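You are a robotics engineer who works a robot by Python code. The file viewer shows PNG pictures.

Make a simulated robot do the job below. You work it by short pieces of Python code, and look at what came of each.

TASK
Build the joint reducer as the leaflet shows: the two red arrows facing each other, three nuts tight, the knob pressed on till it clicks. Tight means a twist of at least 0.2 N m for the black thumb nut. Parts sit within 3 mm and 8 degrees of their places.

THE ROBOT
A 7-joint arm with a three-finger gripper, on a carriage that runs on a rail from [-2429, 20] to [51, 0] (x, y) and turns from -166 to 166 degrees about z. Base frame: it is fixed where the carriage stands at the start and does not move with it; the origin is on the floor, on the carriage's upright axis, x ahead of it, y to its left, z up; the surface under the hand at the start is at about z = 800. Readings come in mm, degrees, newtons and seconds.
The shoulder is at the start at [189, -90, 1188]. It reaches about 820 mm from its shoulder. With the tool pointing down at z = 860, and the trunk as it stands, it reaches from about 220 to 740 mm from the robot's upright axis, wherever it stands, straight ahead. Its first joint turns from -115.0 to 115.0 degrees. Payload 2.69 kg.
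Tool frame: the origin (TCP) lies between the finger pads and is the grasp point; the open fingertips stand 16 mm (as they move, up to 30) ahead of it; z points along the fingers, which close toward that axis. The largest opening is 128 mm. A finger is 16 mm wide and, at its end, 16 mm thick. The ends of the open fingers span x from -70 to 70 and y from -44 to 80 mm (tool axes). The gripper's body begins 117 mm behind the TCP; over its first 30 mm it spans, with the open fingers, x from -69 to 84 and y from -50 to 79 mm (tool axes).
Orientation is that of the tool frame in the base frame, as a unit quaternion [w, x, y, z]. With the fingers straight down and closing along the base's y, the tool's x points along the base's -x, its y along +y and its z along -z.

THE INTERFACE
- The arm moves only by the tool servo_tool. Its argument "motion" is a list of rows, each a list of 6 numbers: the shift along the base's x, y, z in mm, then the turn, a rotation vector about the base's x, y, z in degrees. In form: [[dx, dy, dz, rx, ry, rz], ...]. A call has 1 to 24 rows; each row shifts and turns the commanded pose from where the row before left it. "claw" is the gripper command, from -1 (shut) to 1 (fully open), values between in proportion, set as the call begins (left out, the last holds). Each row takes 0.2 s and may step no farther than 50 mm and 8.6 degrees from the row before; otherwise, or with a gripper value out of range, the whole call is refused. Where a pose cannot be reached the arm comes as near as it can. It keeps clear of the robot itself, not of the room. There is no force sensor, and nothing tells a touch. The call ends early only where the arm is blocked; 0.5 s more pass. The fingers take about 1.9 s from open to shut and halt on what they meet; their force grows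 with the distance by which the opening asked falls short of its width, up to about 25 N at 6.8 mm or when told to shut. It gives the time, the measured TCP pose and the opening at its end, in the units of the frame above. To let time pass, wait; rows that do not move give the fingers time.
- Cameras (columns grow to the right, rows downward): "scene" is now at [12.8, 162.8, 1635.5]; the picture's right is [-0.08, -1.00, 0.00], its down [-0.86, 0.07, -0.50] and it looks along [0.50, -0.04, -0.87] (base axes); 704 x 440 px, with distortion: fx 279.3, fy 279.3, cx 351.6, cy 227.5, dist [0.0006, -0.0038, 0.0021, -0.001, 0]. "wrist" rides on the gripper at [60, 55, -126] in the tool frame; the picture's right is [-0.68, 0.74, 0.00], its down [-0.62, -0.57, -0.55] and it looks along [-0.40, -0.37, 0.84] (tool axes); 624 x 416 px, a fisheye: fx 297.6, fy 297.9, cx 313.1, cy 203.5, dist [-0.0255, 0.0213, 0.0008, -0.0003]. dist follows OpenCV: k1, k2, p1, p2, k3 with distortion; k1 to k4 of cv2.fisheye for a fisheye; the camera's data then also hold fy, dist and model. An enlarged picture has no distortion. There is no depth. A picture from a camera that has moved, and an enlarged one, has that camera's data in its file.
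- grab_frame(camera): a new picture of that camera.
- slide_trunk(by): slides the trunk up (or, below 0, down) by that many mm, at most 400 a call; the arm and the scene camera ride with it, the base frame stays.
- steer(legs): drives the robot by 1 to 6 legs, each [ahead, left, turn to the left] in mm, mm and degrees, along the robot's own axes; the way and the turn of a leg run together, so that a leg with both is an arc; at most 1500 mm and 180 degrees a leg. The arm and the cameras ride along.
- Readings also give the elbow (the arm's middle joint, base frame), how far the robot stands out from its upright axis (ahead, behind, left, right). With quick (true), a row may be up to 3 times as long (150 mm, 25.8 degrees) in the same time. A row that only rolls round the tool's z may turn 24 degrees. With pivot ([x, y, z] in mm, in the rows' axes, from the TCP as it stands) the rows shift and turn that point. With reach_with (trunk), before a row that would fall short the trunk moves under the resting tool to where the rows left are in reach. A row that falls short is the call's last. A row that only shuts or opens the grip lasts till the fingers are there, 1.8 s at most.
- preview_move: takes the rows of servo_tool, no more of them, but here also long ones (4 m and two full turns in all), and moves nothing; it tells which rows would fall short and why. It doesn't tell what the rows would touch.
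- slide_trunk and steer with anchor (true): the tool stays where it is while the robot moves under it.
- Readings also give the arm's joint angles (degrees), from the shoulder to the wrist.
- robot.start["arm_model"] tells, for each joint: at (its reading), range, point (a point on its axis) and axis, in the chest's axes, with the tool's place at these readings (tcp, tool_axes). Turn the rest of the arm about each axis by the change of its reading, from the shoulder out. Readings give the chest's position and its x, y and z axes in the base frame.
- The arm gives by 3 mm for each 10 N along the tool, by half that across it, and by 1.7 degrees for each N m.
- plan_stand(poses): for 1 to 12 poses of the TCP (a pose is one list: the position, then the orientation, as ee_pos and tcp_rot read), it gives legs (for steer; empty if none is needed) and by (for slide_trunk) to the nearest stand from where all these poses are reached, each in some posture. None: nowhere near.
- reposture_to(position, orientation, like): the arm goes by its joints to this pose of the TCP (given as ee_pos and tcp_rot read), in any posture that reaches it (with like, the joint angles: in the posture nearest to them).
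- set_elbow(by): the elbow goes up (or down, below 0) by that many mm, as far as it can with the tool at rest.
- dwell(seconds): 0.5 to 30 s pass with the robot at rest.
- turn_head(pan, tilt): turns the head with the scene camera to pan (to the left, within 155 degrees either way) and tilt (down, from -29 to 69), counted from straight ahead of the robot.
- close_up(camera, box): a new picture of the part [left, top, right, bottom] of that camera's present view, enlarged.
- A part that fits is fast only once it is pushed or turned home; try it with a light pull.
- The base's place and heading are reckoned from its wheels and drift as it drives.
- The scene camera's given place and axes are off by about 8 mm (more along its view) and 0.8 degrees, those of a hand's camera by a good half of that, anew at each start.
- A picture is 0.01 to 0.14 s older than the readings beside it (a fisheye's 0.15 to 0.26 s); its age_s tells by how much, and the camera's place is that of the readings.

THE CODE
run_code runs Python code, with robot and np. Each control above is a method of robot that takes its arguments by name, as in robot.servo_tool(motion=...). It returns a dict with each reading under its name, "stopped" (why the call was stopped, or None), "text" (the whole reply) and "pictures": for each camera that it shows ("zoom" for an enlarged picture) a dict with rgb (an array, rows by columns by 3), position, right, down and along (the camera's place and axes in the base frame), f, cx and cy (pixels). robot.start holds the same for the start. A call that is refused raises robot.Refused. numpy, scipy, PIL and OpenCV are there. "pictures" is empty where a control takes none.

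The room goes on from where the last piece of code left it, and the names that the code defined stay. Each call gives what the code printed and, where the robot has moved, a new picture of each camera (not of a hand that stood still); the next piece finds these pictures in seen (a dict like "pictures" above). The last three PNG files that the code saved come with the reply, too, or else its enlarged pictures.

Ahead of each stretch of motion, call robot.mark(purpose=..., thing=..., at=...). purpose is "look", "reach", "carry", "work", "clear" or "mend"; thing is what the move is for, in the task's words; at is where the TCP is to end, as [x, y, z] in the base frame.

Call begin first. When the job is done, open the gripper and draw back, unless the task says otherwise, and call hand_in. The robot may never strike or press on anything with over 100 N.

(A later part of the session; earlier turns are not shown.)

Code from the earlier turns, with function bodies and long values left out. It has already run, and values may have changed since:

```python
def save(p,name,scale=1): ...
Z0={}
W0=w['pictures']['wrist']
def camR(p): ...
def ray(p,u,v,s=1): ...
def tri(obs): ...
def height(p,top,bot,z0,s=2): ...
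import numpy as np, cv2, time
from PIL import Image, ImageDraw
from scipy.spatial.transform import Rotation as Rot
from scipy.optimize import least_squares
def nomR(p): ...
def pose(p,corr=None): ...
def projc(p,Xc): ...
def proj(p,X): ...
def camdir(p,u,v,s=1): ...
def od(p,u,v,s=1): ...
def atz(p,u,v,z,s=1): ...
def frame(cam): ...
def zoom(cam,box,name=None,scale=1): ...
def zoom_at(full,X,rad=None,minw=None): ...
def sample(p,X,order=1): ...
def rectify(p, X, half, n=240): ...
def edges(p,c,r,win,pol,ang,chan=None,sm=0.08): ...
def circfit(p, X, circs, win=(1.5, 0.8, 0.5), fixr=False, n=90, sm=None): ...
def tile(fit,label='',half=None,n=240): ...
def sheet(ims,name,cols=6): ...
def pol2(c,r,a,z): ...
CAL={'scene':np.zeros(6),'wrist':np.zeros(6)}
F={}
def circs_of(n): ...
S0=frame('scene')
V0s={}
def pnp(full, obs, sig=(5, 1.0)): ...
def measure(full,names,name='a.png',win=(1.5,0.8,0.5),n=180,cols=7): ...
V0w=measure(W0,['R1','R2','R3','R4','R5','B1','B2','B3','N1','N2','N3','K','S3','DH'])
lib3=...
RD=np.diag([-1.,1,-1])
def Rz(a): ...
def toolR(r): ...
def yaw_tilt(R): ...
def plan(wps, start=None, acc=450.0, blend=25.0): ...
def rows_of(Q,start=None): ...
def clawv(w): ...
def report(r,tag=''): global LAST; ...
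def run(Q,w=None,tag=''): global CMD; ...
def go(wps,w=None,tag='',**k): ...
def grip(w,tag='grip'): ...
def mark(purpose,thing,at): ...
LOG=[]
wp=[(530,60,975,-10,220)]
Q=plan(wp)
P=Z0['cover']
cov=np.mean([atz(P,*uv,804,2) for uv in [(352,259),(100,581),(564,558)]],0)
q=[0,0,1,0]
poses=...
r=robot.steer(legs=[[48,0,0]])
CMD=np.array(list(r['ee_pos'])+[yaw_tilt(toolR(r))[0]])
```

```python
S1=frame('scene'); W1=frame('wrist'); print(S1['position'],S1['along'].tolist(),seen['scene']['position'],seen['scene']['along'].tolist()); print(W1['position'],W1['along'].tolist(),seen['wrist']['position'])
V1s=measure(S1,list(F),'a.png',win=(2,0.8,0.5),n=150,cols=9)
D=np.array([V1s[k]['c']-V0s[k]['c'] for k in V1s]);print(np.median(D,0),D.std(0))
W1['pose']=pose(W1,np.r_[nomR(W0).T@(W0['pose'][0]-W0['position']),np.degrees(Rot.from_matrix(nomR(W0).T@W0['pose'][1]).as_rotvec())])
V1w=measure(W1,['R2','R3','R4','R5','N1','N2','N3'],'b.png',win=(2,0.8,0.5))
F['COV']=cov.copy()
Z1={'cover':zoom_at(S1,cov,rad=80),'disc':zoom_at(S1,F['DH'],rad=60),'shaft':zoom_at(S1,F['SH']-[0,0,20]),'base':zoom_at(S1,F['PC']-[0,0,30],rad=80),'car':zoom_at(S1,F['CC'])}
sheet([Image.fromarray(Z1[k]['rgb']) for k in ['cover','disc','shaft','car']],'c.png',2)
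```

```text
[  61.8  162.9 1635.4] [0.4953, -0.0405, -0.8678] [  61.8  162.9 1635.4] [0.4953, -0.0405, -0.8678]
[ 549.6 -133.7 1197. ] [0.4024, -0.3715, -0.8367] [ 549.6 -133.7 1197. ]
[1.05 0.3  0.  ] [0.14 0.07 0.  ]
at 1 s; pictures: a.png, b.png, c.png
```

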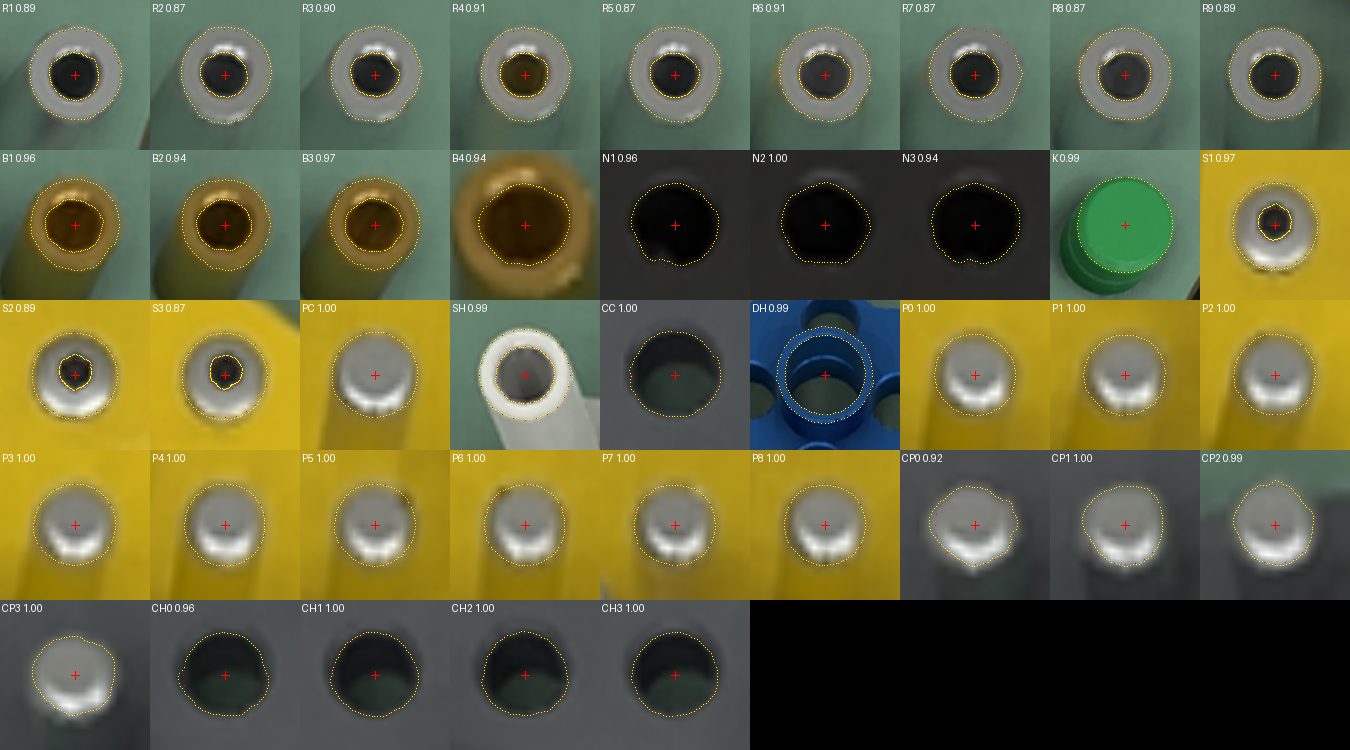

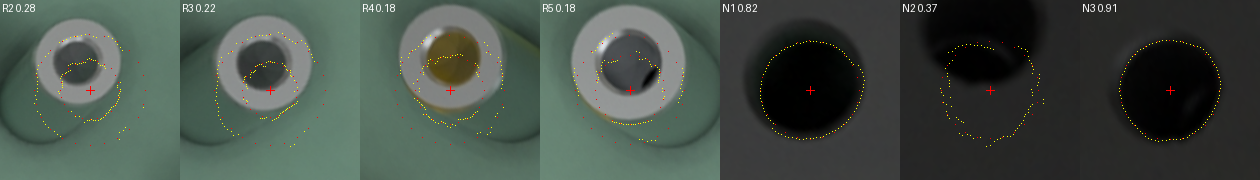

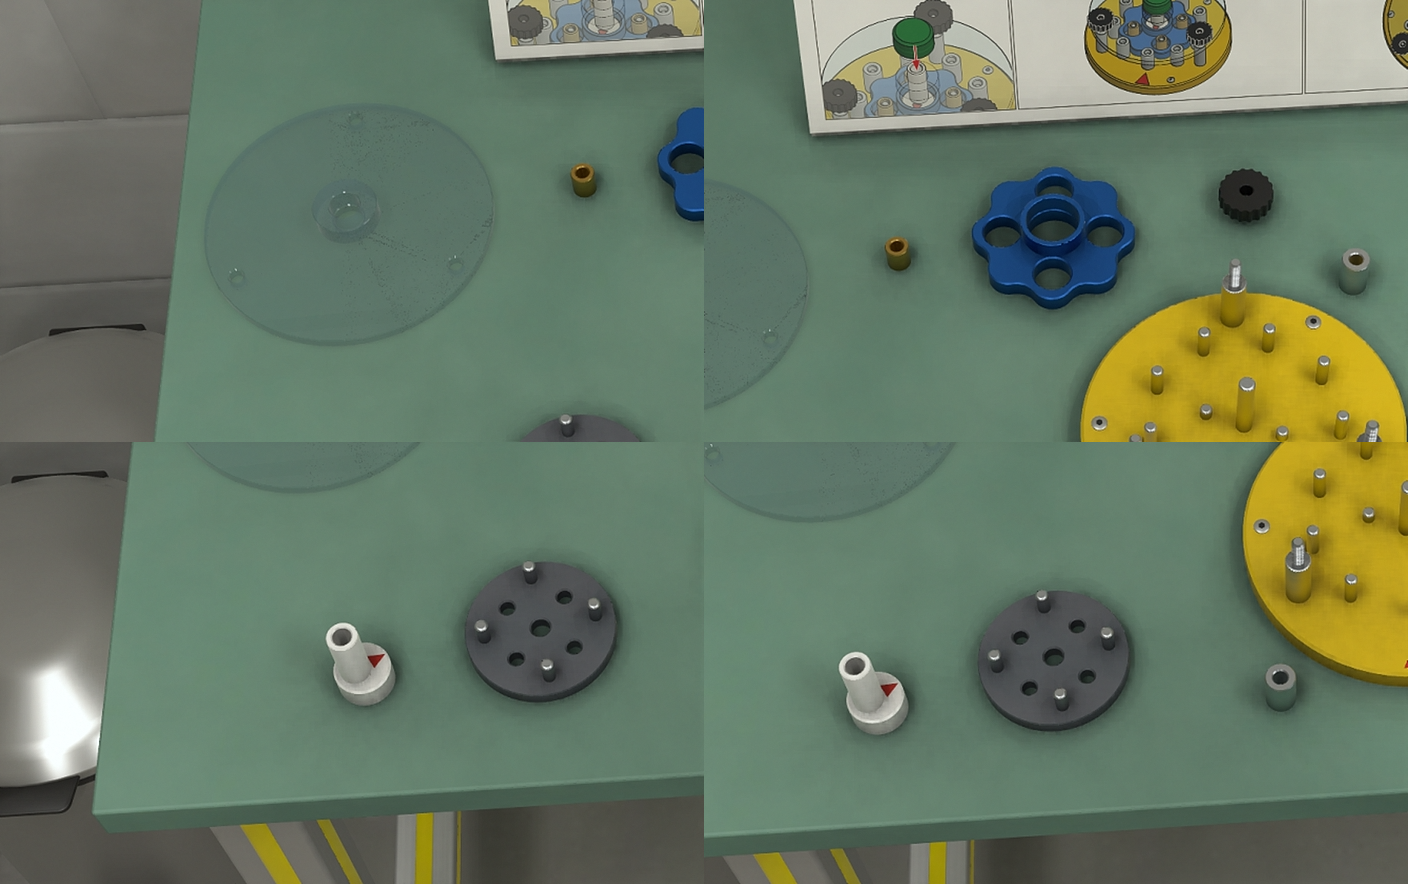

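```python
print(W1['age_s'],W1['position'],W1['along'].tolist())
r=robot.dwell(seconds=1.0); print(r['text'])
W1b=frame('wrist'); S1b=frame('scene'); print(W1b['age_s'],W1b['position'],W1b['along'].tolist(),S1b['position'],S1b['along'].tolist())
c0=np.r_[nomR(W0).T@(W0['pose'][0]-W0['position']),np.degrees(Rot.from_matrix(nomR(W0).T@W0['pose'][1]).as_rotvec())]
W1b['pose']=pose(W1b,c0)
V1w=measure(W1b,['R2','R3','R4','R5','N1','N2','N3'],'b.png',win=(2,0.8,0.5))
print(np.array([V1w[k]['c']-V0w[k]['c'] for k in V1w]))
V=measure(S1b,['P0','P1','P2','PC'],None); print(np.array([V[k]['c']-V0s[k]['c'] for k in V]))
```

```text
0.24 [ 549.6 -133.7 1197. ] [0.4024, -0.3715, -0.8367]
time: 2.3
ee_pos: [608.7, -188.0, 1071.7]
tcp_rot: [0.0, 0.0, 1.0, 0.0]
gripper_width: 127.8
joint angles: [34.8, -19.9, 28.5, 93.0, -18.9, 68.8, -33.8]
elbow: [402.7, -133.3, 1444.7]
trunk travel left (down, up): [-825.0, 165.0]
robot x, y, heading: [51.4, 0.6, -0.1]
stands out: [641.0, 2688.0, 222.0, 247.0]
chest position: [47.8, 0.4, 1208.1]
chest axes: [[1.0, 0.0, 0.0], [0.0, 1.0, 0.0], [0.0, 0.0, 1.0]]
head pan, tilt: [-4.7, 60.1]
0.24 [ 549.5 -133.  1198.6] [0.4041, -0.3714, -0.8359] [  60.2  162.9 1635.5] [0.4963, -0.0405, -0.8672]
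[[ 1.98  1.16  0.  ]
 [-2.5   0.98  0.  ]
 [-0.89  1.56  0.  ]
 [-1.28  1.86  0.  ]
 [ 1.46  1.17  0.  ]
 [-1.19  0.35  0.  ]
 [-0.41 -1.74  0.  ]]
[[1.09 0.12 0.  ]
 [1.14 0.14 0.  ]
 [0.86 0.34 0.  ]
 [0.94 0.28 0.  ]]
at 2 s; pictures: scene, wrist, b.png
```

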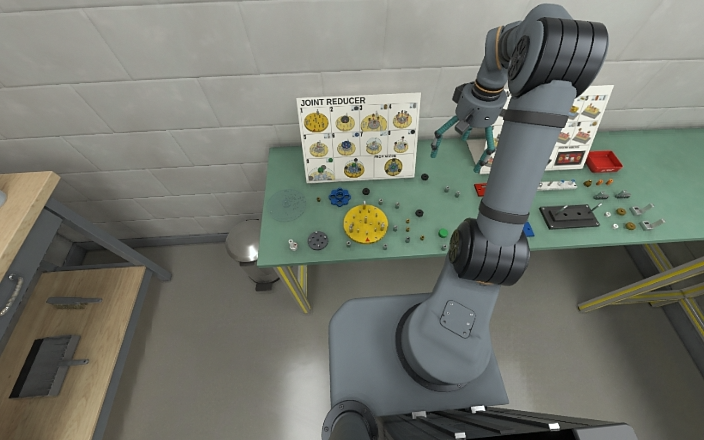

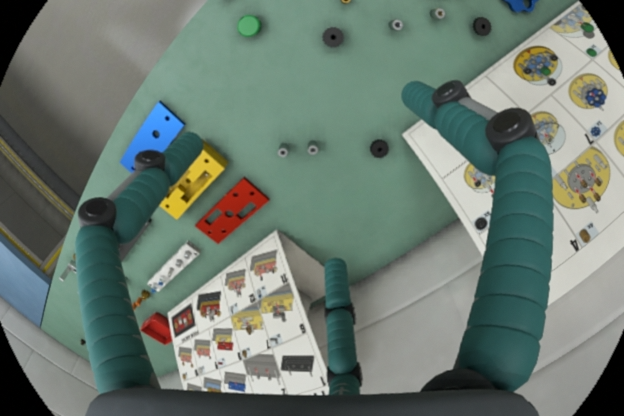

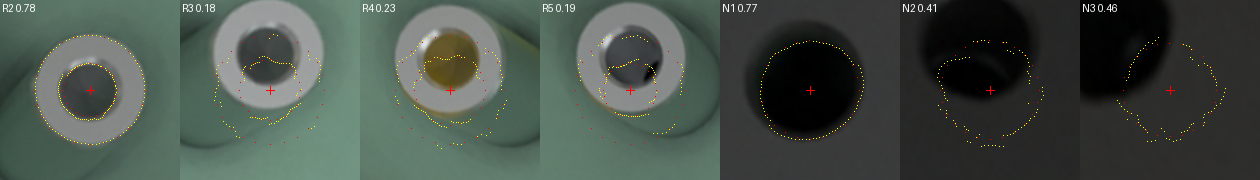

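```python
lib4=r'''
def search(p,X,circs,rng=5.):
    rmax=max(k[0] for k in circs); res=0.15 if rmax<10 else 0.25; half=rmax+rng+1; n=int(2*half/res)//2*2+1; half=n*res/2
    im=rectify(p,X,half,n).astype(np.float32); valid=cv2.erode((im.sum(2)>0).astype(np.uint8),np.ones((9,9)))
    im=cv2.GaussianBlur(im,(0,0),1.5); gx=cv2.Sobel(im,cv2.CV_32F,1,0)*valid[...,None]; gy=cv2.Sobel(im,cv2.CV_32F,0,1)*valid[...,None]; S=np.zeros((n,n),np.float32)
    for k in circs:
        m=int(k[0]/res)+5; y,x=np.mgrid[-m:m+1,-m:m+1].astype(np.float32); r=np.hypot(x,y)+1e-6
        g=np.exp(-0.5*((r-k[0]/res)/1.5)**2).astype(np.float32); g/=g.sum()
        if k[1]==0:
            a=(gx*gx).sum(2);b=(gy*gy).sum(2);c=(gx*gy).sum(2);mag=np.sqrt(a+b);nrm=1/(mag*(mag+40)+1e-6)
            S+=cv2.filter2D((a-b)*nrm,-1,g*(x*x-y*y)/r**2)+cv2.filter2D(2*c*nrm,-1,g*2*x*y/r**2)
        else:
            ch=np.array(k[2] if len(k)>2 and k[2] is not None else [1/3]*3,np.float32)*k[1]; a=gx@ch;b=gy@ch; nrm=1/(np.hypot(a,b)+25)
            S+=cv2.filter2D(a*nrm,-1,g*x/r)+cv2.filter2D(b*nrm,-1,g*y/r)
    y,x=np.mgrid[:n,:n]-n//2; S[np.hypot(x,y)*res>rng]=-9
    i,j=np.unravel_index(S.argmax(),S.shape)
    return np.array([X[0]-(i-n//2)*res,X[1]-(j-n//2)*res,X[2]])
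def measure(full,names,name='a.png',rng=5,n=180,cols=7,tiles=None):
    V={};ims=[] if tiles is None else tiles
    for k in names:
        cs=circs_of(k); p=zoom_at(full,F[k],rad=max(c[0] for c in cs)*1.3+rng+1)
        if p is None: continue
        f=circfit(p,search(p,F[k],cs,rng),cs,win=(0.7,0.5,0.4))
        if f is None: continue
        V[k]=f; ims.append(tile(f,k,n=n))
    if name: sheet(ims,name,cols)
    return V
def settle(s=0.5):
    r=robot.dwell(seconds=s); return r
'''
open('lib4.py','w').write(lib4); exec(lib4)
V1w=measure(W1b,['R2','R3','R4','R5','N1','N2','N3'],'b.png')
print(np.array([V1w[k]['c']-V0w[k]['c'] for k in V1w]))
for k in F:
    if k in V1s: F[k]=V1s[k]['c'].copy()
CMD=np.array([608.8,-188.1,1072.0,0.])
mark('reach','grey carrier disc',[530,70,975])
go([(530,70,975,-10,220)],w=86,tag='stop1')
r=settle(); report(r,'settled'); print(r['tcp_rot'])
W2=frame('wrist'); W2['cmd']=CMD.copy(); W2['ee']=np.array(r['ee_pos']); W2['pose']=pose(W2,c0)
V2w=measure(W2,[k for k in F if k not in('COV','K','DH')],'a.png',rng=7,n=150,cols=9)
```

```text
[[2.06 1.09 0.  ]
 [1.85 1.15 0.  ]
 [2.9  1.78 0.  ]
 [2.64 1.74 0.  ]
 [1.46 1.16 0.  ]
 [1.62 1.15 0.  ]
 [2.51 1.52 0.  ]]
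stop1 t 4.4 cmd [530.  70. 975. -10.] meas-cmd [-0.7 -0.8 -0.7] dpsi 0.24 tilt [ 0.09 -0.24] w 86.5 J [12.1, -33.0, 26.0, 129.3, -7.2, 28.4, 23.4] chest z 1208.1 
settled t 4.9 cmd [530.  70. 975. -10.] meas-cmd [-0.4 -0.4 -1.3] dpsi 0.24 tilt [ 0.22 -0.13] w 86.5 J [12.3, -33.0, 26.0, 129.2, -6.9, 28.5, 22.9] chest z 1208.1 
[0.001, 0.085, 0.996, 0.002]
at 5 s; pictures: scene, wrist, b.png, a.png
```

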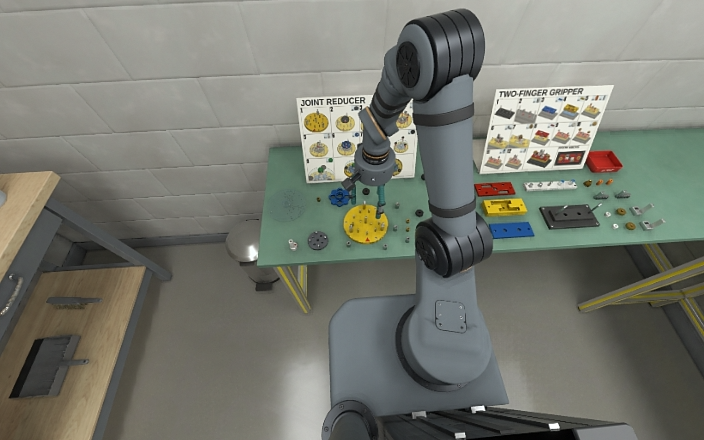

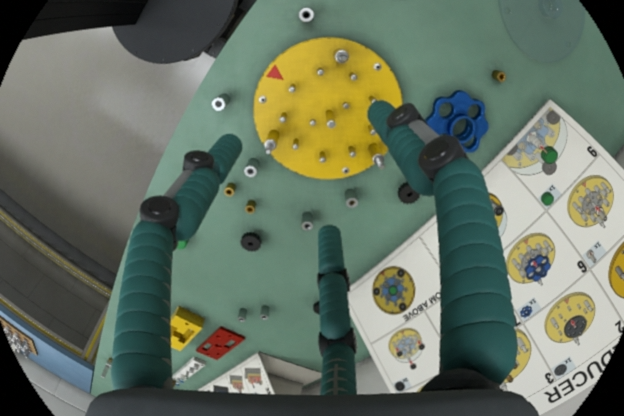

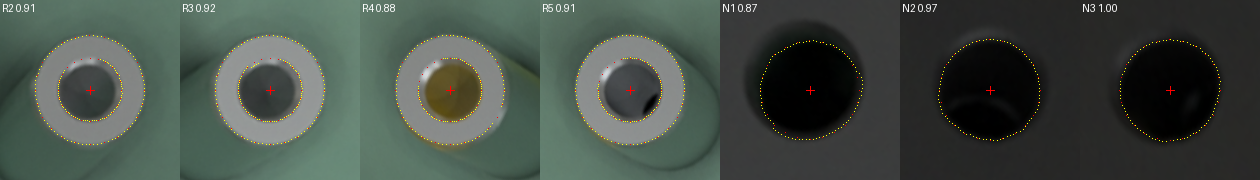

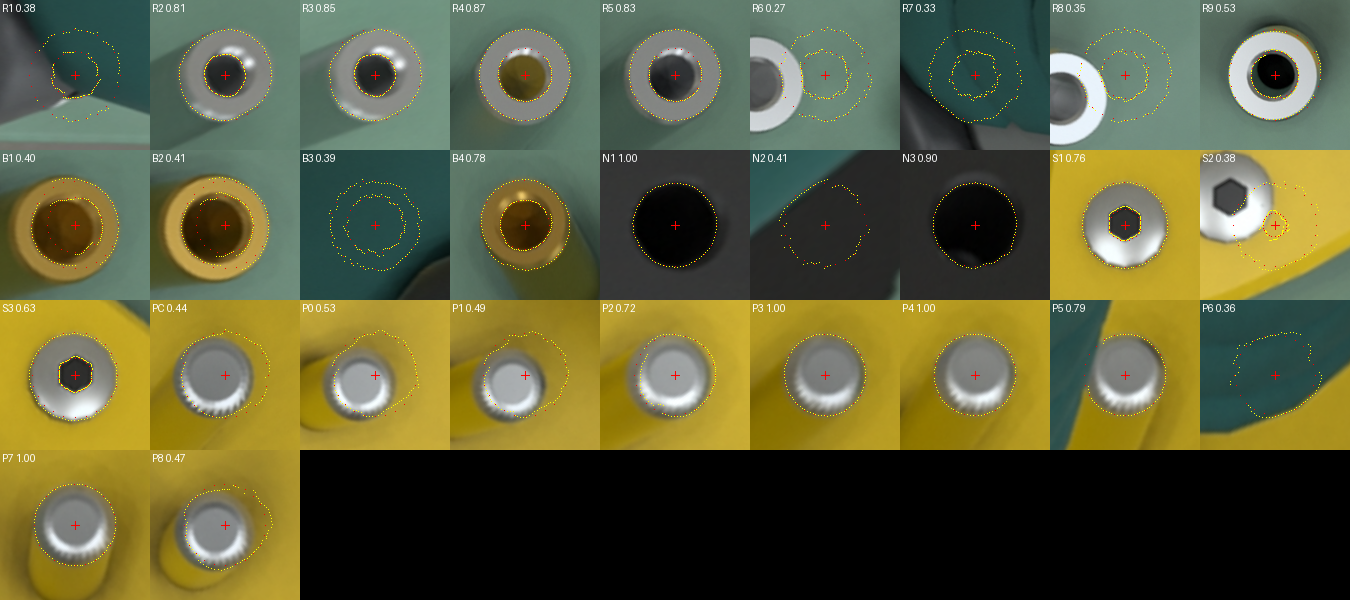

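```python
good=['R2','R3','R4','R5','B4','N1','S1','S3','P3','P4','P7','R9','N3']
W2['pose'],q,e=pnp(W2,[(F[k],V2w[k]['d']) for k in good]);print(q,e)
V2w=measure(W2,['R2','R3','R4','R5','R6','R8','R9','B1','B2','B4','N1','N3','S1','S2','S3','PC','P0','P1','P2','P3','P4','P7','P8','DH'],'a.png',rng=5,n=170,cols=8)
print({k:(V2w[k]['r'].round(2).tolist()) for k in V2w})
W2z={'base':zoom('wrist',[245,30,410,190]),'f1':zoom('wrist',[355,85,455,185]),'f2':zoom('wrist',[160,115,260,215]),'f3':zoom('wrist',[280,215,380,315])}
save(W2z['base'],'b.png',2)
S2=frame('scene'); S2z=zoom('scene',[335,170,405,225]); save(S2z,'c.png',2)
```

```text
[ 5.4  -2.99 -0.07 -0.23 -0.38  0.12] [0.04 0.07 0.34 0.21 0.04 1.48 0.22 0.4  0.23 0.23 0.19 0.12 0.17]
{'R2': [3.12, 6.92], 'R3': [3.1, 6.88], 'R4': [3.76, 6.47], 'R5': [3.74, 6.48], 'R6': [3.81, 6.49], 'R8': [3.79, 6.49], 'R9': [3.81, 6.46], 'B1': [3.79, 5.5], 'B2': [3.79, 5.5], 'B4': [3.21, 5.83], 'N1': [3.34], 'N3': [3.36], 'S1': [1.45, 3.86], 'S2': [1.5, 3.85], 'S3': [1.57, 3.9], 'PC': [3.92], 'P0': [2.92], 'P1': [2.93], 'P2': [2.93], 'P3': [2.93], 'P4': [2.94], 'P7': [2.92], 'P8': [2.91], 'DH': [13.16, 15.86]}
at 5 s; pictures: a.png, b.png, c.png
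```

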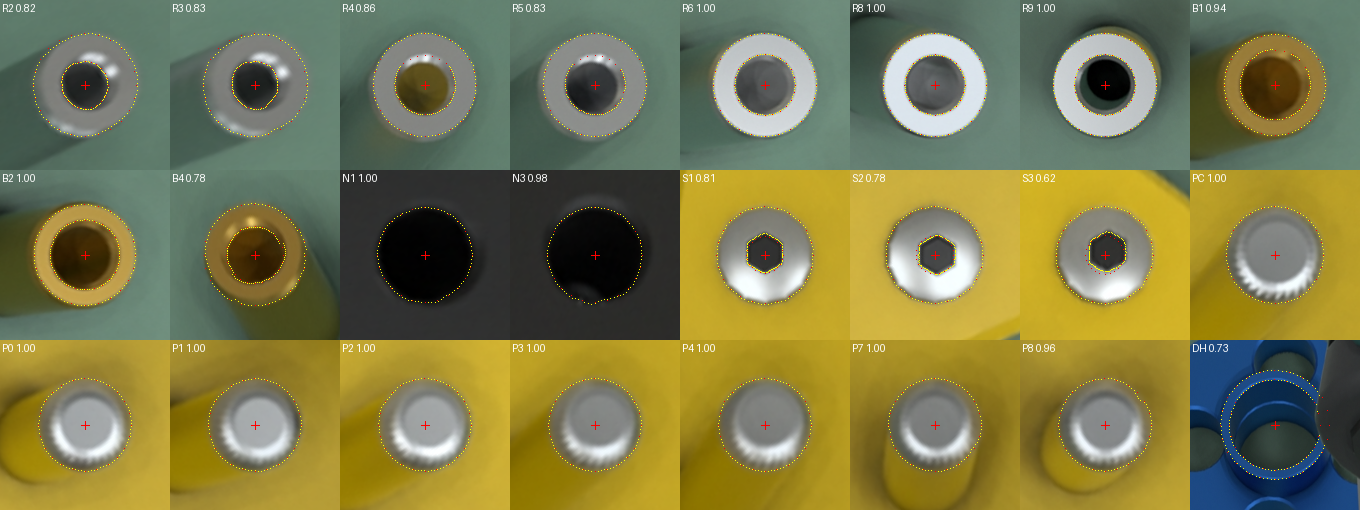

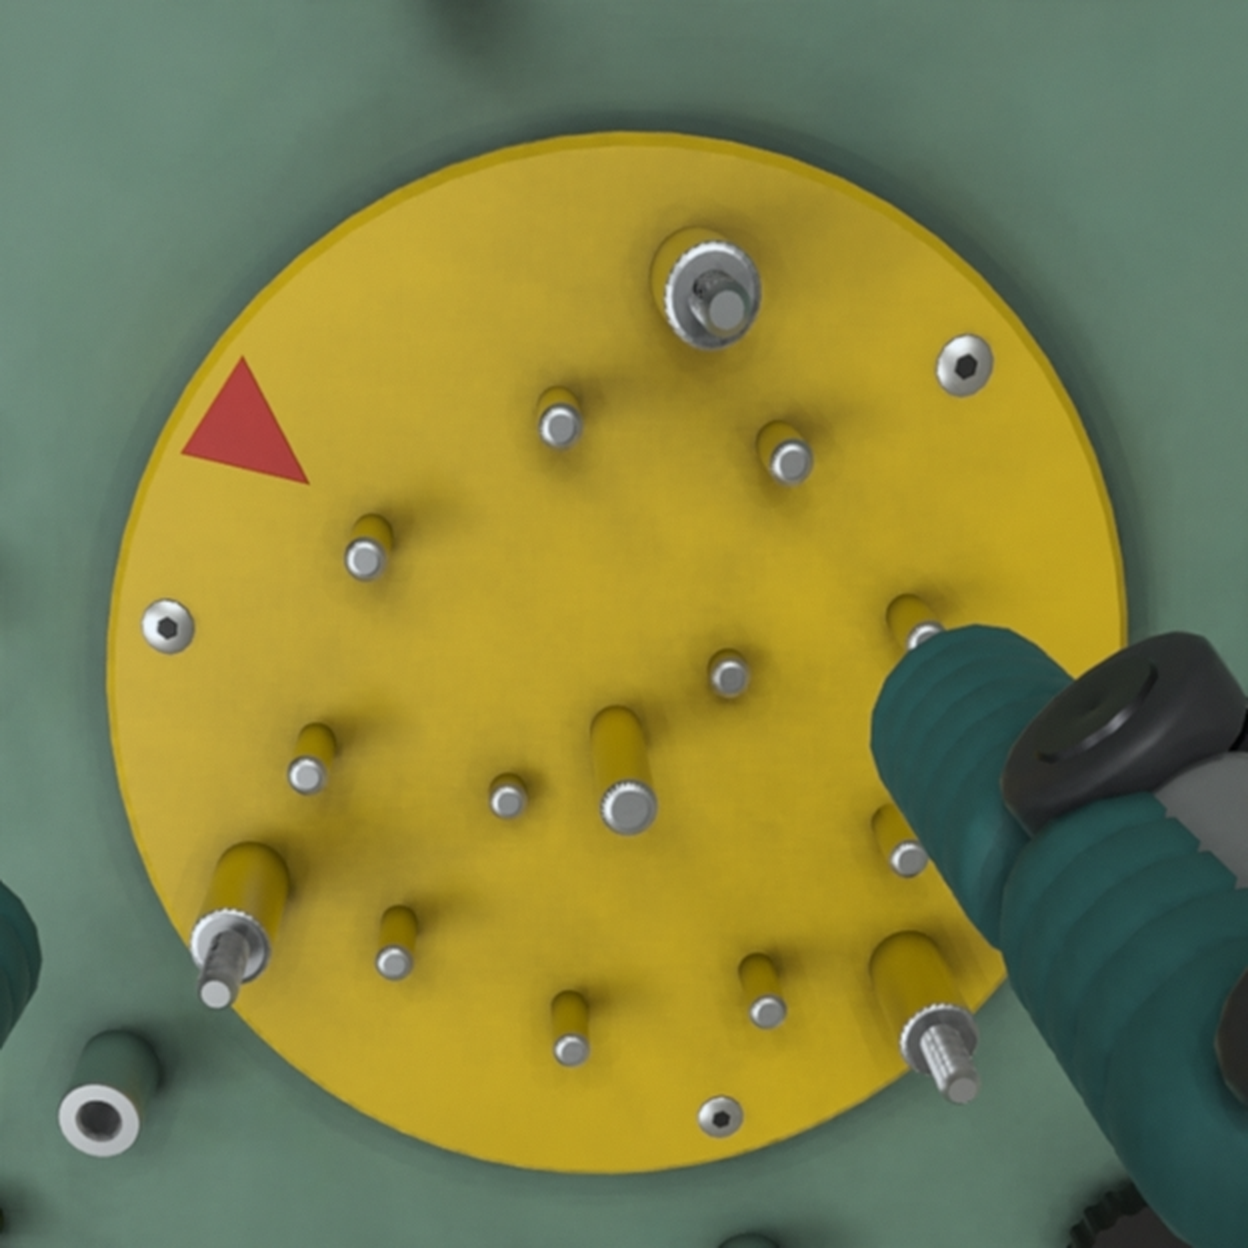

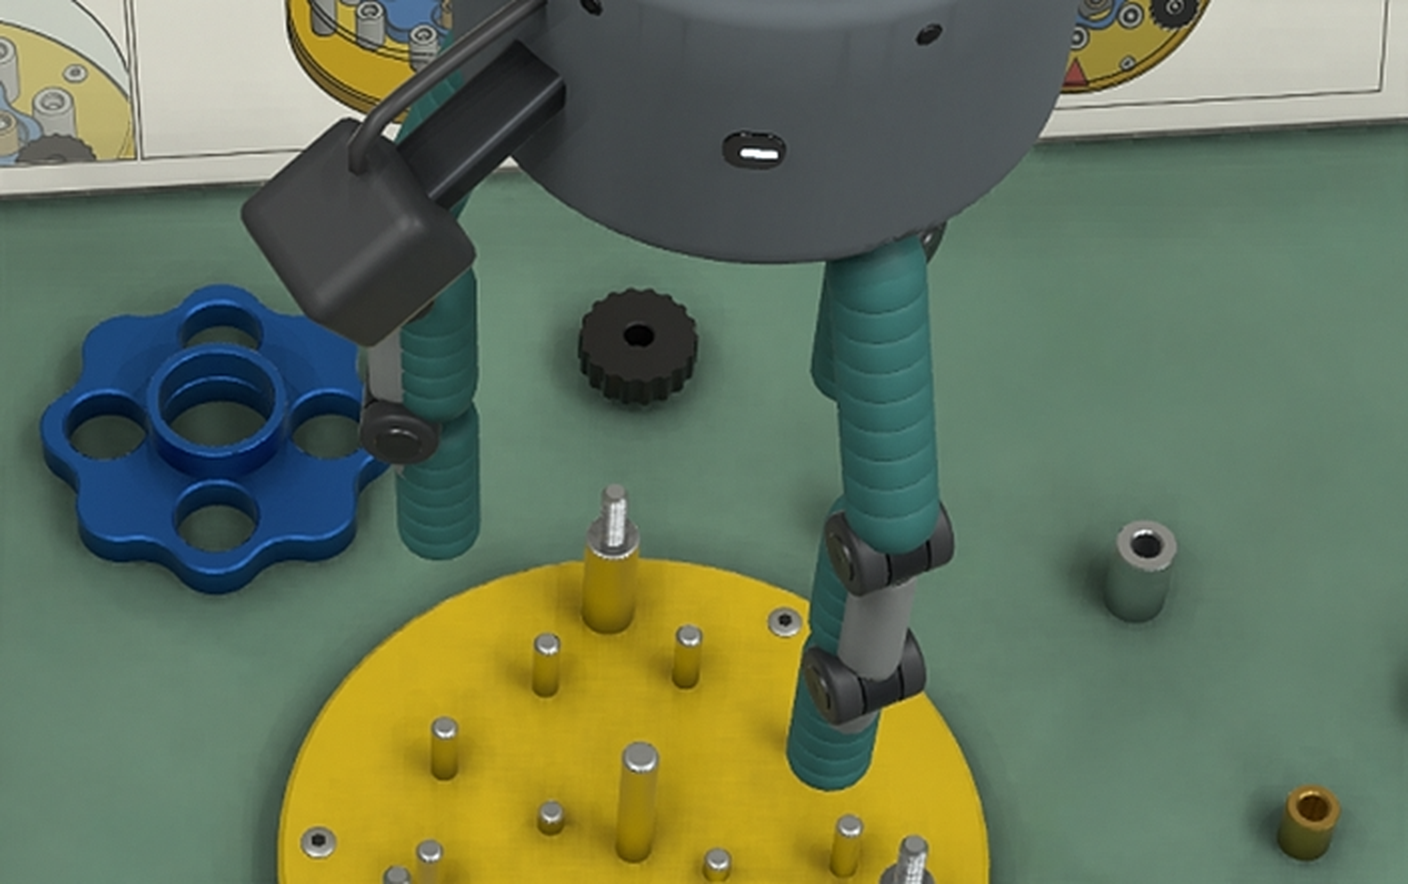

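```python
lib5=r'''
VIEWS=[]
def addview(full,V,names=None,old=False,minin=0.6):
    obs={k:V[k]['d'] for k in (names or V) if V[k]['inl']>=minin}
    v=dict(cam=full['cam'],o=full['position'].copy(),R=nomR(full),obs=obs,old=old,full=full); VIEWS.append(v); return v
def group(n):
    if n in GROUP: return GROUP[n]
    if n in('PC','SH','K','DH','CC'): return n if n!='CC' else 'CH'
    return n[:2] if n[0]=='C' else n[0]
GROUP={}
def sigma_of(n):
    return {'N':0.35,'K':0.8,'DH':0.4,'S':0.15,'CP':0.25}.get(group(n),0.08)
def bundle(prior=None,verbose=True):
    from scipy.sparse import lil_matrix
    names=sorted({k for v in VIEWS for k in v['obs']}); gs=sorted({group(k) for k in names}); ix={k:i for i,k in enumerate(names)}; gi=np.array([gs.index(group(k)) for k in names])
    nN,nG,nV=len(names),len(gs),len(VIEWS); z0=np.array([np.mean([F[k][2] for k in names if group(k)==g]) for g in gs])
    x0=np.r_[CAL['wrist'],CAL['scene'],np.zeros(2),np.array([F[k][:2] for k in names]).ravel(),z0,np.concatenate([v.get('q',np.zeros(6)) for v in VIEWS])]
    pre=[(np.array([ix[k] for k in v['obs']]),np.array(list(v['obs'].values())),np.array([sigma_of(k) for k in v['obs']])) for v in VIEWS]
    def unpack(x):
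        X=np.c_[x[14:14+2*nN].reshape(-1,2),x[14+2*nN:14+2*nN+nG][gi]]; return X,x[14+2*nN+nG:].reshape(-1,6)
    def vpose(v,x,q):
        c=x[:6] if v['cam']=='wrist' else x[6:12]
        o=v['o']+v['R']@c[:3]+q[:3]+(np.r_[x[12:14],0] if v['old'] else 0)
        return o,Rot.from_rotvec(np.radians(q[3:])).as_matrix()@v['R']@Rot.from_rotvec(np.radians(c[3:])).as_matrix()
    def f(x,det=False):
        X,Q=unpack(x); r=[];E=[]
        for v,q,(I,D,S) in zip(VIEWS,Q,pre):
            o,R=vpose(v,x,q); U=(X[I]-o)@R; dist=np.linalg.norm(U,axis=1); e=U-D*(U*D).sum(1)[:,None]; E.append(np.linalg.norm(e,axis=1))
            e=e/np.hypot(S,dist*1.5e-4)[:,None]; m=np.linalg.norm(e,axis=1)[:,None]; e=e/np.sqrt(np.sqrt(1+m*m/2))
            r+=[e.ravel(),q[:3]/0.5,q[3:]/(0.08 if v['cam']=='wrist' else 0.03)]
        if det: return E
        pw=prior or (np.zeros(6),np.array([3,3,3,.4,.4,.4]))
        r+=[(x[:6]-pw[0])/pw[1],x[6:12]/np.array([5,5,8,.6,.6,.6]),x[12:14]/2,(x[14+2*nN:14+2*nN+nG]-z0)/6]
        return np.concatenate(r)
    s=least_squares(f,x0,x_scale='jac',max_nfev=40); x=s.x; X,Q=unpack(x); sd=np.sqrt(np.diag(np.linalg.inv(s.jac.T@s.jac)))
    CAL['wrist']=x[:6].copy();CAL['scene']=x[6:12].copy()
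    for k in names: F[k]=X[ix[k]].copy()
    for v,q,E in zip(VIEWS,Q,f(x,True)):
        v['q']=q.copy(); v['full']['pose']=vpose(v,x,q)
        if verbose: print(v['cam'],q,'rms %.2f'%np.sqrt(np.mean(E**2)),{k:round(e,2) for k,e in zip(v['obs'],E.tolist()) if e>0.3})
    print('wrist',x[:6],'sd',sd[:6]);print('scene',x[6:12],'sd',sd[6:12],'old',x[12:14]);print(dict(zip(gs,x[14+2*nN:14+2*nN+nG].round(2).tolist())))
'''
open('lib5.py','w').write(lib5); exec(lib5)
for n in ['R4','R5']:
    V0w[n]=circfit(V0w[n]['p'],V0w[n]['c'],[(3.8,1),(6.5,-1)],win=(0.4,0.3))
addview(S0,V0s,old=True); addview(S1,V1s); addview(W0,V0w,['R1','R2','R3','R4','R5','B1','B3','N2','N3','S3'],old=True); addview(W1b,V1w,['R2','R3','R4','R5','N2','N3']); addview(W2,V2w)
bundle()
print(nomR(W2).T@np.array([0,0,1.]))
for v,psi in ((W0,0),(W2,-10)): print('tool-frame offset',(Rz(psi)@RD).T@nomR(v)@CAL['wrist'][:3])
```

```text
scene [-0.07 -0.18  0.01 -0.    0.   -0.01] rms 0.09 {}
scene [ 0.    0.18  0.03  0.   -0.    0.01] rms 0.08 {}
wrist [ 0.09  0.2   0.3   0.08 -0.04 -0.08] rms 0.10 {}
wrist [-0.3   0.12 -0.17  0.03  0.06 -0.01] rms 0.09 {}
wrist [ 0.28 -0.32 -0.03 -0.13  0.01  0.09] rms 0.06 {}
wrist [ 4.1   3.4  -1.92 -0.16  0.04 -0.17] sd [2.47 2.21 2.06 0.09 0.13 0.14]
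scene [  0.3    3.51 -16.46   0.15  -0.27  -0.47] sd [3.06 2.47 3.41 0.07 0.1  0.15] old [0.31 0.41]
{'B': 809.73, 'CH': 804.33, 'CP': 816.31, 'DH': 816.29, 'K': 812.87, 'N': 810.53, 'P': 825.44, 'PC': 845.56, 'R': 817.83, 'S': 808.6, 'SH': 845.36}
[ 0.01  0.55 -0.84]
tool-frame offset [-4.09  1.82 -3.46]
tool-frame offset [-4.08  1.8  -3.49]
at 5 s; pictures: none, as the robot has not moved
```

```python
lib6=r'''
Rtc0=RD.T@nomR(W0)
FA=np.radians([90,330,210])   # finger directions in tool axes
def fsdf(P,R,zt,i,rho,fil,tilt=0.):
    h=P[...,2]-zt; Rr=R+np.tan(np.radians(tilt))*h
    rr=np.hypot(P[...,0]-Rr*np.cos(FA[i]),P[...,1]-Rr*np.sin(FA[i]))
    a=rr-(rho-fil); b=h+fil
    return np.minimum(np.maximum(a,b),0)+np.hypot(np.maximum(a,0),np.maximum(b,0))-fil
def raymin(o,D,R,zt,i,rho,fil,tilt=0.):
    t=np.linspace(-30,4,137)+zt; T=(t[None,:]-o[2])/D[:,2:3]; P=o+T[...,None]*D[:,None,:]
    s=fsdf(P,R,zt,i,rho,fil,tilt); j=s.argmin(1); k=np.arange(len(D)); return s[k,j],t[j]-zt
def fcontour(p):
    im=cv2.GaussianBlur(p['rgb'].astype(np.float32),(0,0),1.0); r,g,b=im[...,0],im[...,1],im[...,2]
    m=((r<0.66*g)&(b<1.25*g)&(b>0.8*g)&(g>25)).astype(np.uint8); m=cv2.morphologyEx(m,cv2.MORPH_OPEN,np.ones((5,5))); m=cv2.morphologyEx(m,cv2.MORPH_CLOSE,np.ones((7,7)))
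    cs,_=cv2.findContours(m,cv2.RETR_EXTERNAL,cv2.CHAIN_APPROX_NONE); c=np.vstack([k[:,0] for k in cs if len(k)>150])[::4].astype(float)
    H,W=m.shape; c=c[(c[:,0]>3)&(c[:,1]>3)&(c[:,0]<W-4)&(c[:,1]<H-4)]
    D=np.c_[(c[:,0]-p['cx'])/p['f'],(c[:,1]-p['cy'])/p['f'],np.ones(len(c))]; return c,D/np.linalg.norm(D,axis=1)[:,None]
def TC(c=None):
    c=CAL['wrist'] if c is None else c
    return np.array([60,55,-126.])+Rtc0@c[:3],Rtc0@Rot.from_rotvec(np.radians(c[3:])).as_matrix()
'''
open('lib6.py','w').write(lib6); exec(lib6)
FS=[(Z0['wf1b'],0,0),(Z0['wf2b'],1,0),(Z0['wf3b'],2,0),(W2z['f1'],0,1),(W2z['f2'],1,1),(W2z['f3'],2,1)]
con=[fcontour(p) for p,i,k in FS]
x=np.r_[CAL['wrist'],8,4,71.9,51.25,16,26,0,0]
for thr in (4,2,1,0.6):
    o,R=TC(x[:6]); sel=[]
    for (p,i,k),(c,D) in zip(FS,con):
        s,h=raymin(o,D@R.T,x[8+k],x[10+k],i,x[6],x[7],x[12+k]); sel.append((np.abs(s)<thr)&(h>-21))
    def f(x):
        o,R=TC(x[:6]); r=[raymin(o,D[m]@R.T,x[8+k],x[10+k],i,x[6],x[7],x[12+k])[0]/0.15/2 for (p,i,k),(c,D),m in zip(FS,con,sel)]
        return np.r_[np.concatenate(r),(x[3:6]-CAL['wrist'][3:])/0.15,(x[8]-71.9)/0.1,(x[10]-16)/0.05,x[12:14]/2]
    s=least_squares(f,x,loss='soft_l1',diff_step=None,x_scale=1.0); x=s.x; print(thr,x,[m.sum() for m in sel],np.sqrt(np.mean(s.fun**2))*0.3)
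print(TC(x[:6])[0],np.sqrt(np.diag(np.linalg.inv(s.jac.T@s.jac))))
ims=[]
for (p,i,k),(c,D),m in zip(FS,con,sel):
    im=Image.fromarray(p['rgb']); d=ImageDraw.Draw(im); o,R=TC(x[:6]); e=raymin(o,D@R.T,x[8+k],x[10+k],i,x[6],x[7],x[12+k])[0]
    for (u,v),mm,ee in zip(c,m,e): d.ellipse((u-1,v-1,u+1,v+1),fill=((255,0,0) if ee>0.15 else (0,0,255) if ee<-0.15 else (255,255,0)) if mm else (90,90,90))
    ims.append(im.resize((450,450)))
sheet(ims,'a.png',3); xf=x.copy()
```

```text
4 [ 1.96  5.19 -3.48 -0.17 -0.52 -0.03  7.59  1.46 71.86 51.01 16.   26.52 -0.92 -0.87] [np.int64(75), np.int64(80), np.int64(34), np.int64(82), np.int64(76), np.int64(46)] 0.8052761677053684
2 [ 1.55  5.78 -3.8  -0.   -0.43 -0.03  7.64  1.48 71.89 51.03 16.   26.49 -1.27 -1.56] [np.int64(87), np.int64(90), np.int64(100), np.int64(77), np.int64(92), np.int64(100)] 0.22081209147025477
1 [ 1.36  5.81 -3.81  0.01 -0.37 -0.01  7.65  1.48 71.89 51.04 16.   26.5  -1.39 -1.64] [np.int64(84), np.int64(89), np.int64(100), np.int64(74), np.int64(91), np.int64(101)] 0.13579447836265376
0.6 [ 1.33  5.8  -3.81  0.01 -0.36 -0.01  7.65  1.48 71.89 51.04 16.   26.51 -1.44 -1.67] [np.int64(83), np.int64(89), np.int64(100), np.int64(73), np.int64(91), np.int64(102)] 0.1269557610541013
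[  57.06   54.12 -132.37] [0.47 0.41 0.39 0.1  0.15 0.05 0.02 0.45 0.1  0.09 0.05 0.14 0.3  0.3 ]
at 5 s; pictures: a.png
```

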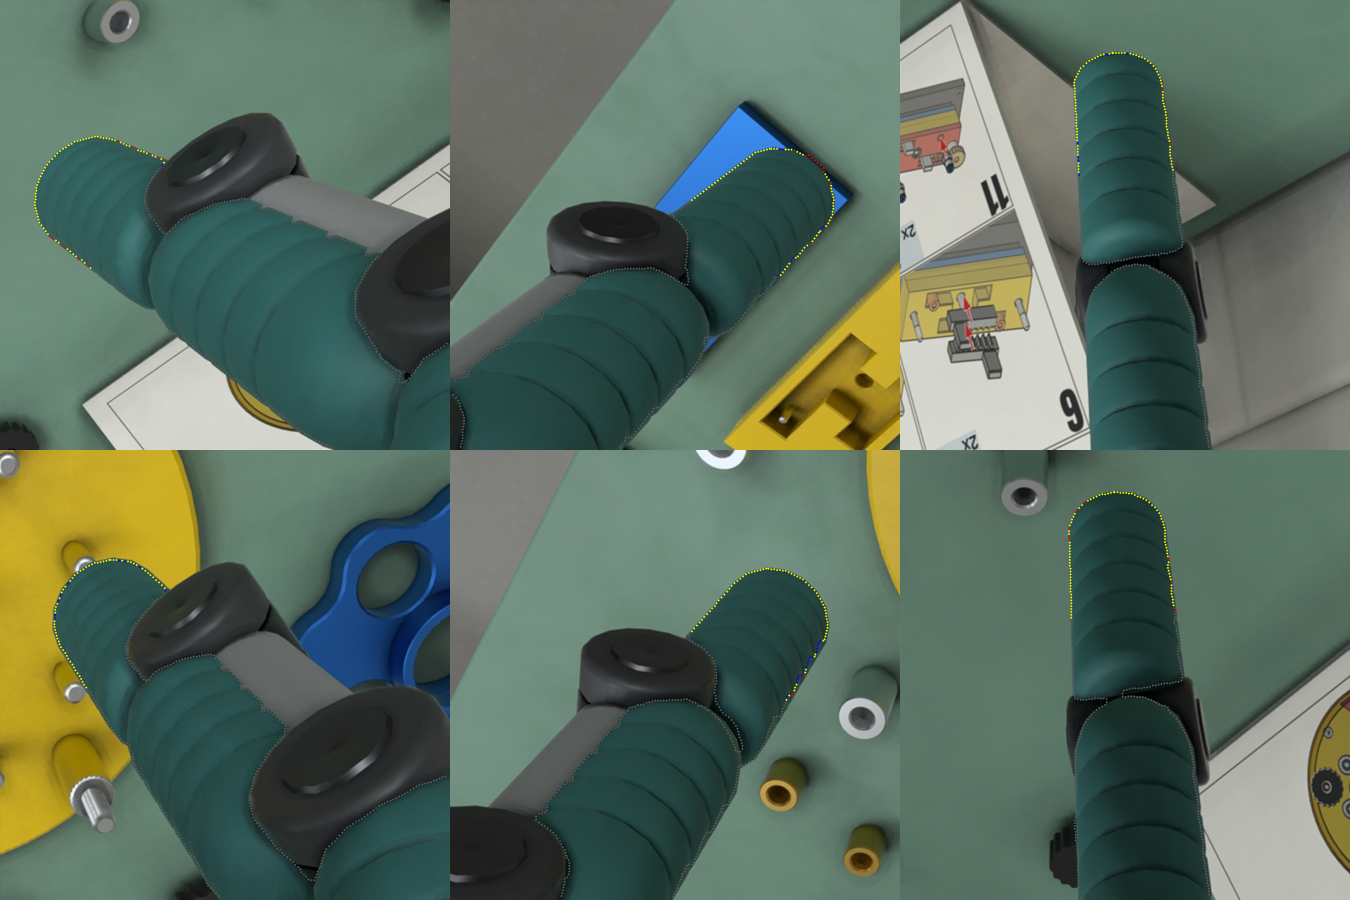

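```python
lib5=lib5.replace("r+=[(x[:6]-pw[0])/pw[1],","r+=[(x[:6]-pw[0])/pw[1],GRIPPRIOR(x[:6]),"); 
_v=VIEWS; exec(lib5); VIEWS=_v
def incam(c,P):
    o,R=TC(c); return (np.array(P,float)-o)@R
GP=[((0,0,15),incam(xf[:6],(0,0,15)),np.array([0.25,0.25,0.5]))]
def GRIPPRIOR(c): return np.concatenate([(incam(c,P)-Xc)/s for P,Xc,s in GP])
bundle()
def toolpose(full):
    o,R=pose(full); ct,Rt=TC(); RT=R@Rt.T; return o-RT@ct,RT
def showtool(full):
    t,R=toolpose(full); psi,tl=yaw_tilt(R); print('tool by vision',t,'psi %.2f'%psi,'tilt',tl,'| minus cmd',t-full['cmd'][:3],'%.2f'%((psi-full['cmd'][3]+180)%360-180)); return t,psi,R
showtool(W2)
def basefit():
    P=np.array([F['P%d'%i][:2] for i in range(9)]); c=P.mean(0); a=np.degrees(np.arctan2(*(P-c).T[::-1]))-40*np.arange(9); a=(a-179+180)%360-180+179
    return c,a.mean(),np.linalg.norm(P-c,axis=1).mean()
def carfit():
    P=np.array([F['CH%d'%i][:2] for i in range(4)]); c=P.mean(0); a=np.degrees(np.arctan2(*(P-c).T[::-1]))-90*np.arange(4); a=a%360
    return c,a,np.linalg.norm(P-c,axis=1)
print(basefit(),F['PC'],carfit(),F['CC'])
def circs_of(n):
    if n[0]=='R': return [(3.8,1),(6.5,-1)]
    if n[0]=='B': return [(3.8,1),(5.5,-1,[0.8,0.2,-0.5])]
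    if n[0]=='N': return [(3.3,1)]
    if n=='K': return [(14,0)]
    if n=='SH': return [(4.6,1),(7,-1)]
    if n[0]=='S': return [(1.5,1),(3.85,1,[0.5,0.2,-0.7])]
    if n=='PC': return [(3.92,1,[0.4,0.3,-0.7])]
    if n[0] in 'PQ': return [(2.92,1,[0.4,0.3,-0.7])]
    if n=='CC': return [(4.6,1)]
    if n[:2]=='CH': return [(3.5,1)]
    if n[:2]=='CP': return [(2.0,0)]
    if n=='DH': return [(13.3,0),(15.9,0)]
c,th,_=basefit()
F['Q0']=pol2(c,18.5,th+67.5-180,815); F['Q1']=pol2(c,18.5,th+67.5,815)
Vq=measure(W2,['Q0','Q1'],'a.png',rng=3)
for n,uv in (('Q0',(588,386)),('Q1',(791,442))):
    p=Z1['base']; p['pose']=S1['pose']; f=circfit(p,search(p,F[n],circs_of(n),4),circs_of(n),win=(0.7,0.5))
    VIEWS[1]['obs'][n]=f['d']; VIEWS[4]['obs'][n]=Vq[n]['d']
bundle(verbose=False); c,th,_=basefit()
d=F['Q1']-F['Q0']; print(c,th,F['Q0'],F['Q1'],np.linalg.norm(d)/2,np.degrees(np.arctan2(d[1],d[0]))%360-th)
```

```text
scene [-0.07 -0.15  0.01 -0.    0.   -0.  ] rms 0.09 {}
scene [-0.01  0.12  0.03  0.   -0.    0.  ] rms 0.08 {}
wrist [ 0.08  0.16  0.33  0.09 -0.05 -0.08] rms 0.10 {}
wrist [-0.36  0.04 -0.13  0.02  0.06 -0.01] rms 0.10 {}
wrist [ 0.37 -0.18 -0.3  -0.1   0.    0.1 ] rms 0.06 {}
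wrist [ 0.27  5.24 -3.66 -0.17  0.03 -0.2 ] sd [0.43 0.35 0.49 0.09 0.13 0.13]
scene [  3.14   4.83 -21.79   0.15  -0.28  -0.48] sd [1.77 1.35 1.93 0.07 0.1  0.14] old [0.05 0.25]
{'B': 810.91, 'CH': 804.21, 'CP': 815.41, 'DH': 816.75, 'K': 812.83, 'N': 811.68, 'P': 826.65, 'PC': 846.82, 'R': 819.03, 'S': 809.74, 'SH': 845.34}
tool by vision [529.25  69.54 972.98] psi -9.83 tilt [ 0.3  -0.25] | minus cmd [-0.75 -0.46 -2.02] 0.17
(array([546.37,  75.94]), np.float64(179.83816376768115), np.float64(46.13412172146568)) [546.26  75.98 846.82] (array([492.19, 245.3 ]), array([233.7 , 233.51, 233.52, 233.52]), array([19.07, 19.03, 19.07, 19.09])) [492.11 245.29 804.21]
wrist [ 0.27  5.26 -3.69 -0.16  0.03 -0.19] sd [0.43 0.35 0.48 0.09 0.13 0.13]
scene [  3.17   4.66 -21.63   0.15  -0.28  -0.48] sd [1.77 1.35 1.91 0.07 0.1  0.14] old [0.06 0.27]
{'B': 811.1, 'CH': 804.37, 'CP': 815.27, 'DH': 816.91, 'K': 812.82, 'N': 811.87, 'P': 826.84, 'PC': 847.01, 'Q': 815.05, 'R': 819.21, 'S': 809.93, 'SH': 845.45}
[546.35  75.94] 179.83698759330673 [553.39  93.66 815.05] [538.77  58.55 815.05] 19.017036938563336 67.55728916646729
at 5 s; pictures: a.png
```

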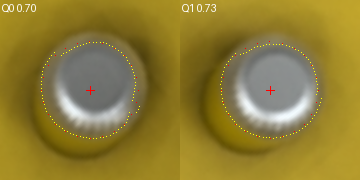

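```python
def look(extra=0.5):
    r=settle(extra); W=frame('wrist'); W['cmd']=CMD.copy(); W['ee']=np.array(r['ee_pos']); W['w']=r['gripper_width']; W['J']=r['joint angles']
    return W
mark('reach','grey carrier disc',[492.1,245.3,850])
go([(494,240,880,-24,220),(492.1,245.3,850,-24,120)],tag='hover')
W3=look(); print(W3['ee'],W3['J'])
V3w=measure(W3,['CC','CH0','CH1','CH2','CH3','CP0','CP1','CP2','CP3','R9','R8','R6','S1','S2','PC','P0','P1','P2','P6','P7','P8','P5','SH'],'a.png',rng=5,n=170,cols=8)
print({k:(V3w[k]['r'].round(2).tolist()) for k in V3w})
```

```text
hover t 7.1 cmd [492.1 245.3 850.  -24. ] meas-cmd [ 0.7 -0.6 -0.8] dpsi 0.10 tilt [-0.2   0.16] w 86.5 J [-9.3, -34.5, 52.6, 118.7, -2.9, 10.1, 65.5] chest z 1208.1 
[492.8 244.3 849.3] [-9.3, -34.6, 52.6, 118.9, -2.8, 10.0, 65.4]
{'CC': [4.42], 'CH0': [3.41], 'CH1': [3.42], 'CH2': [3.41], 'CH3': [3.42], 'CP0': [2.02], 'CP1': [2.03], 'CP2': [2.32], 'CP3': [2.01], 'R9': [3.91, 6.67], 'R8': [3.89, 6.71], 'R6': [3.34, 7.12], 'S1': [1.11, 3.89], 'S2': [1.61, 3.14], 'PC': [4.06], 'P0': [3.07], 'P1': [3.13], 'P2': [3.03], 'P6': [2.86], 'P7': [3.03], 'P8': [3.03], 'P5': [2.86], 'SH': [4.61, 6.82]}
at 8 s; pictures: scene, wrist, a.png
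```

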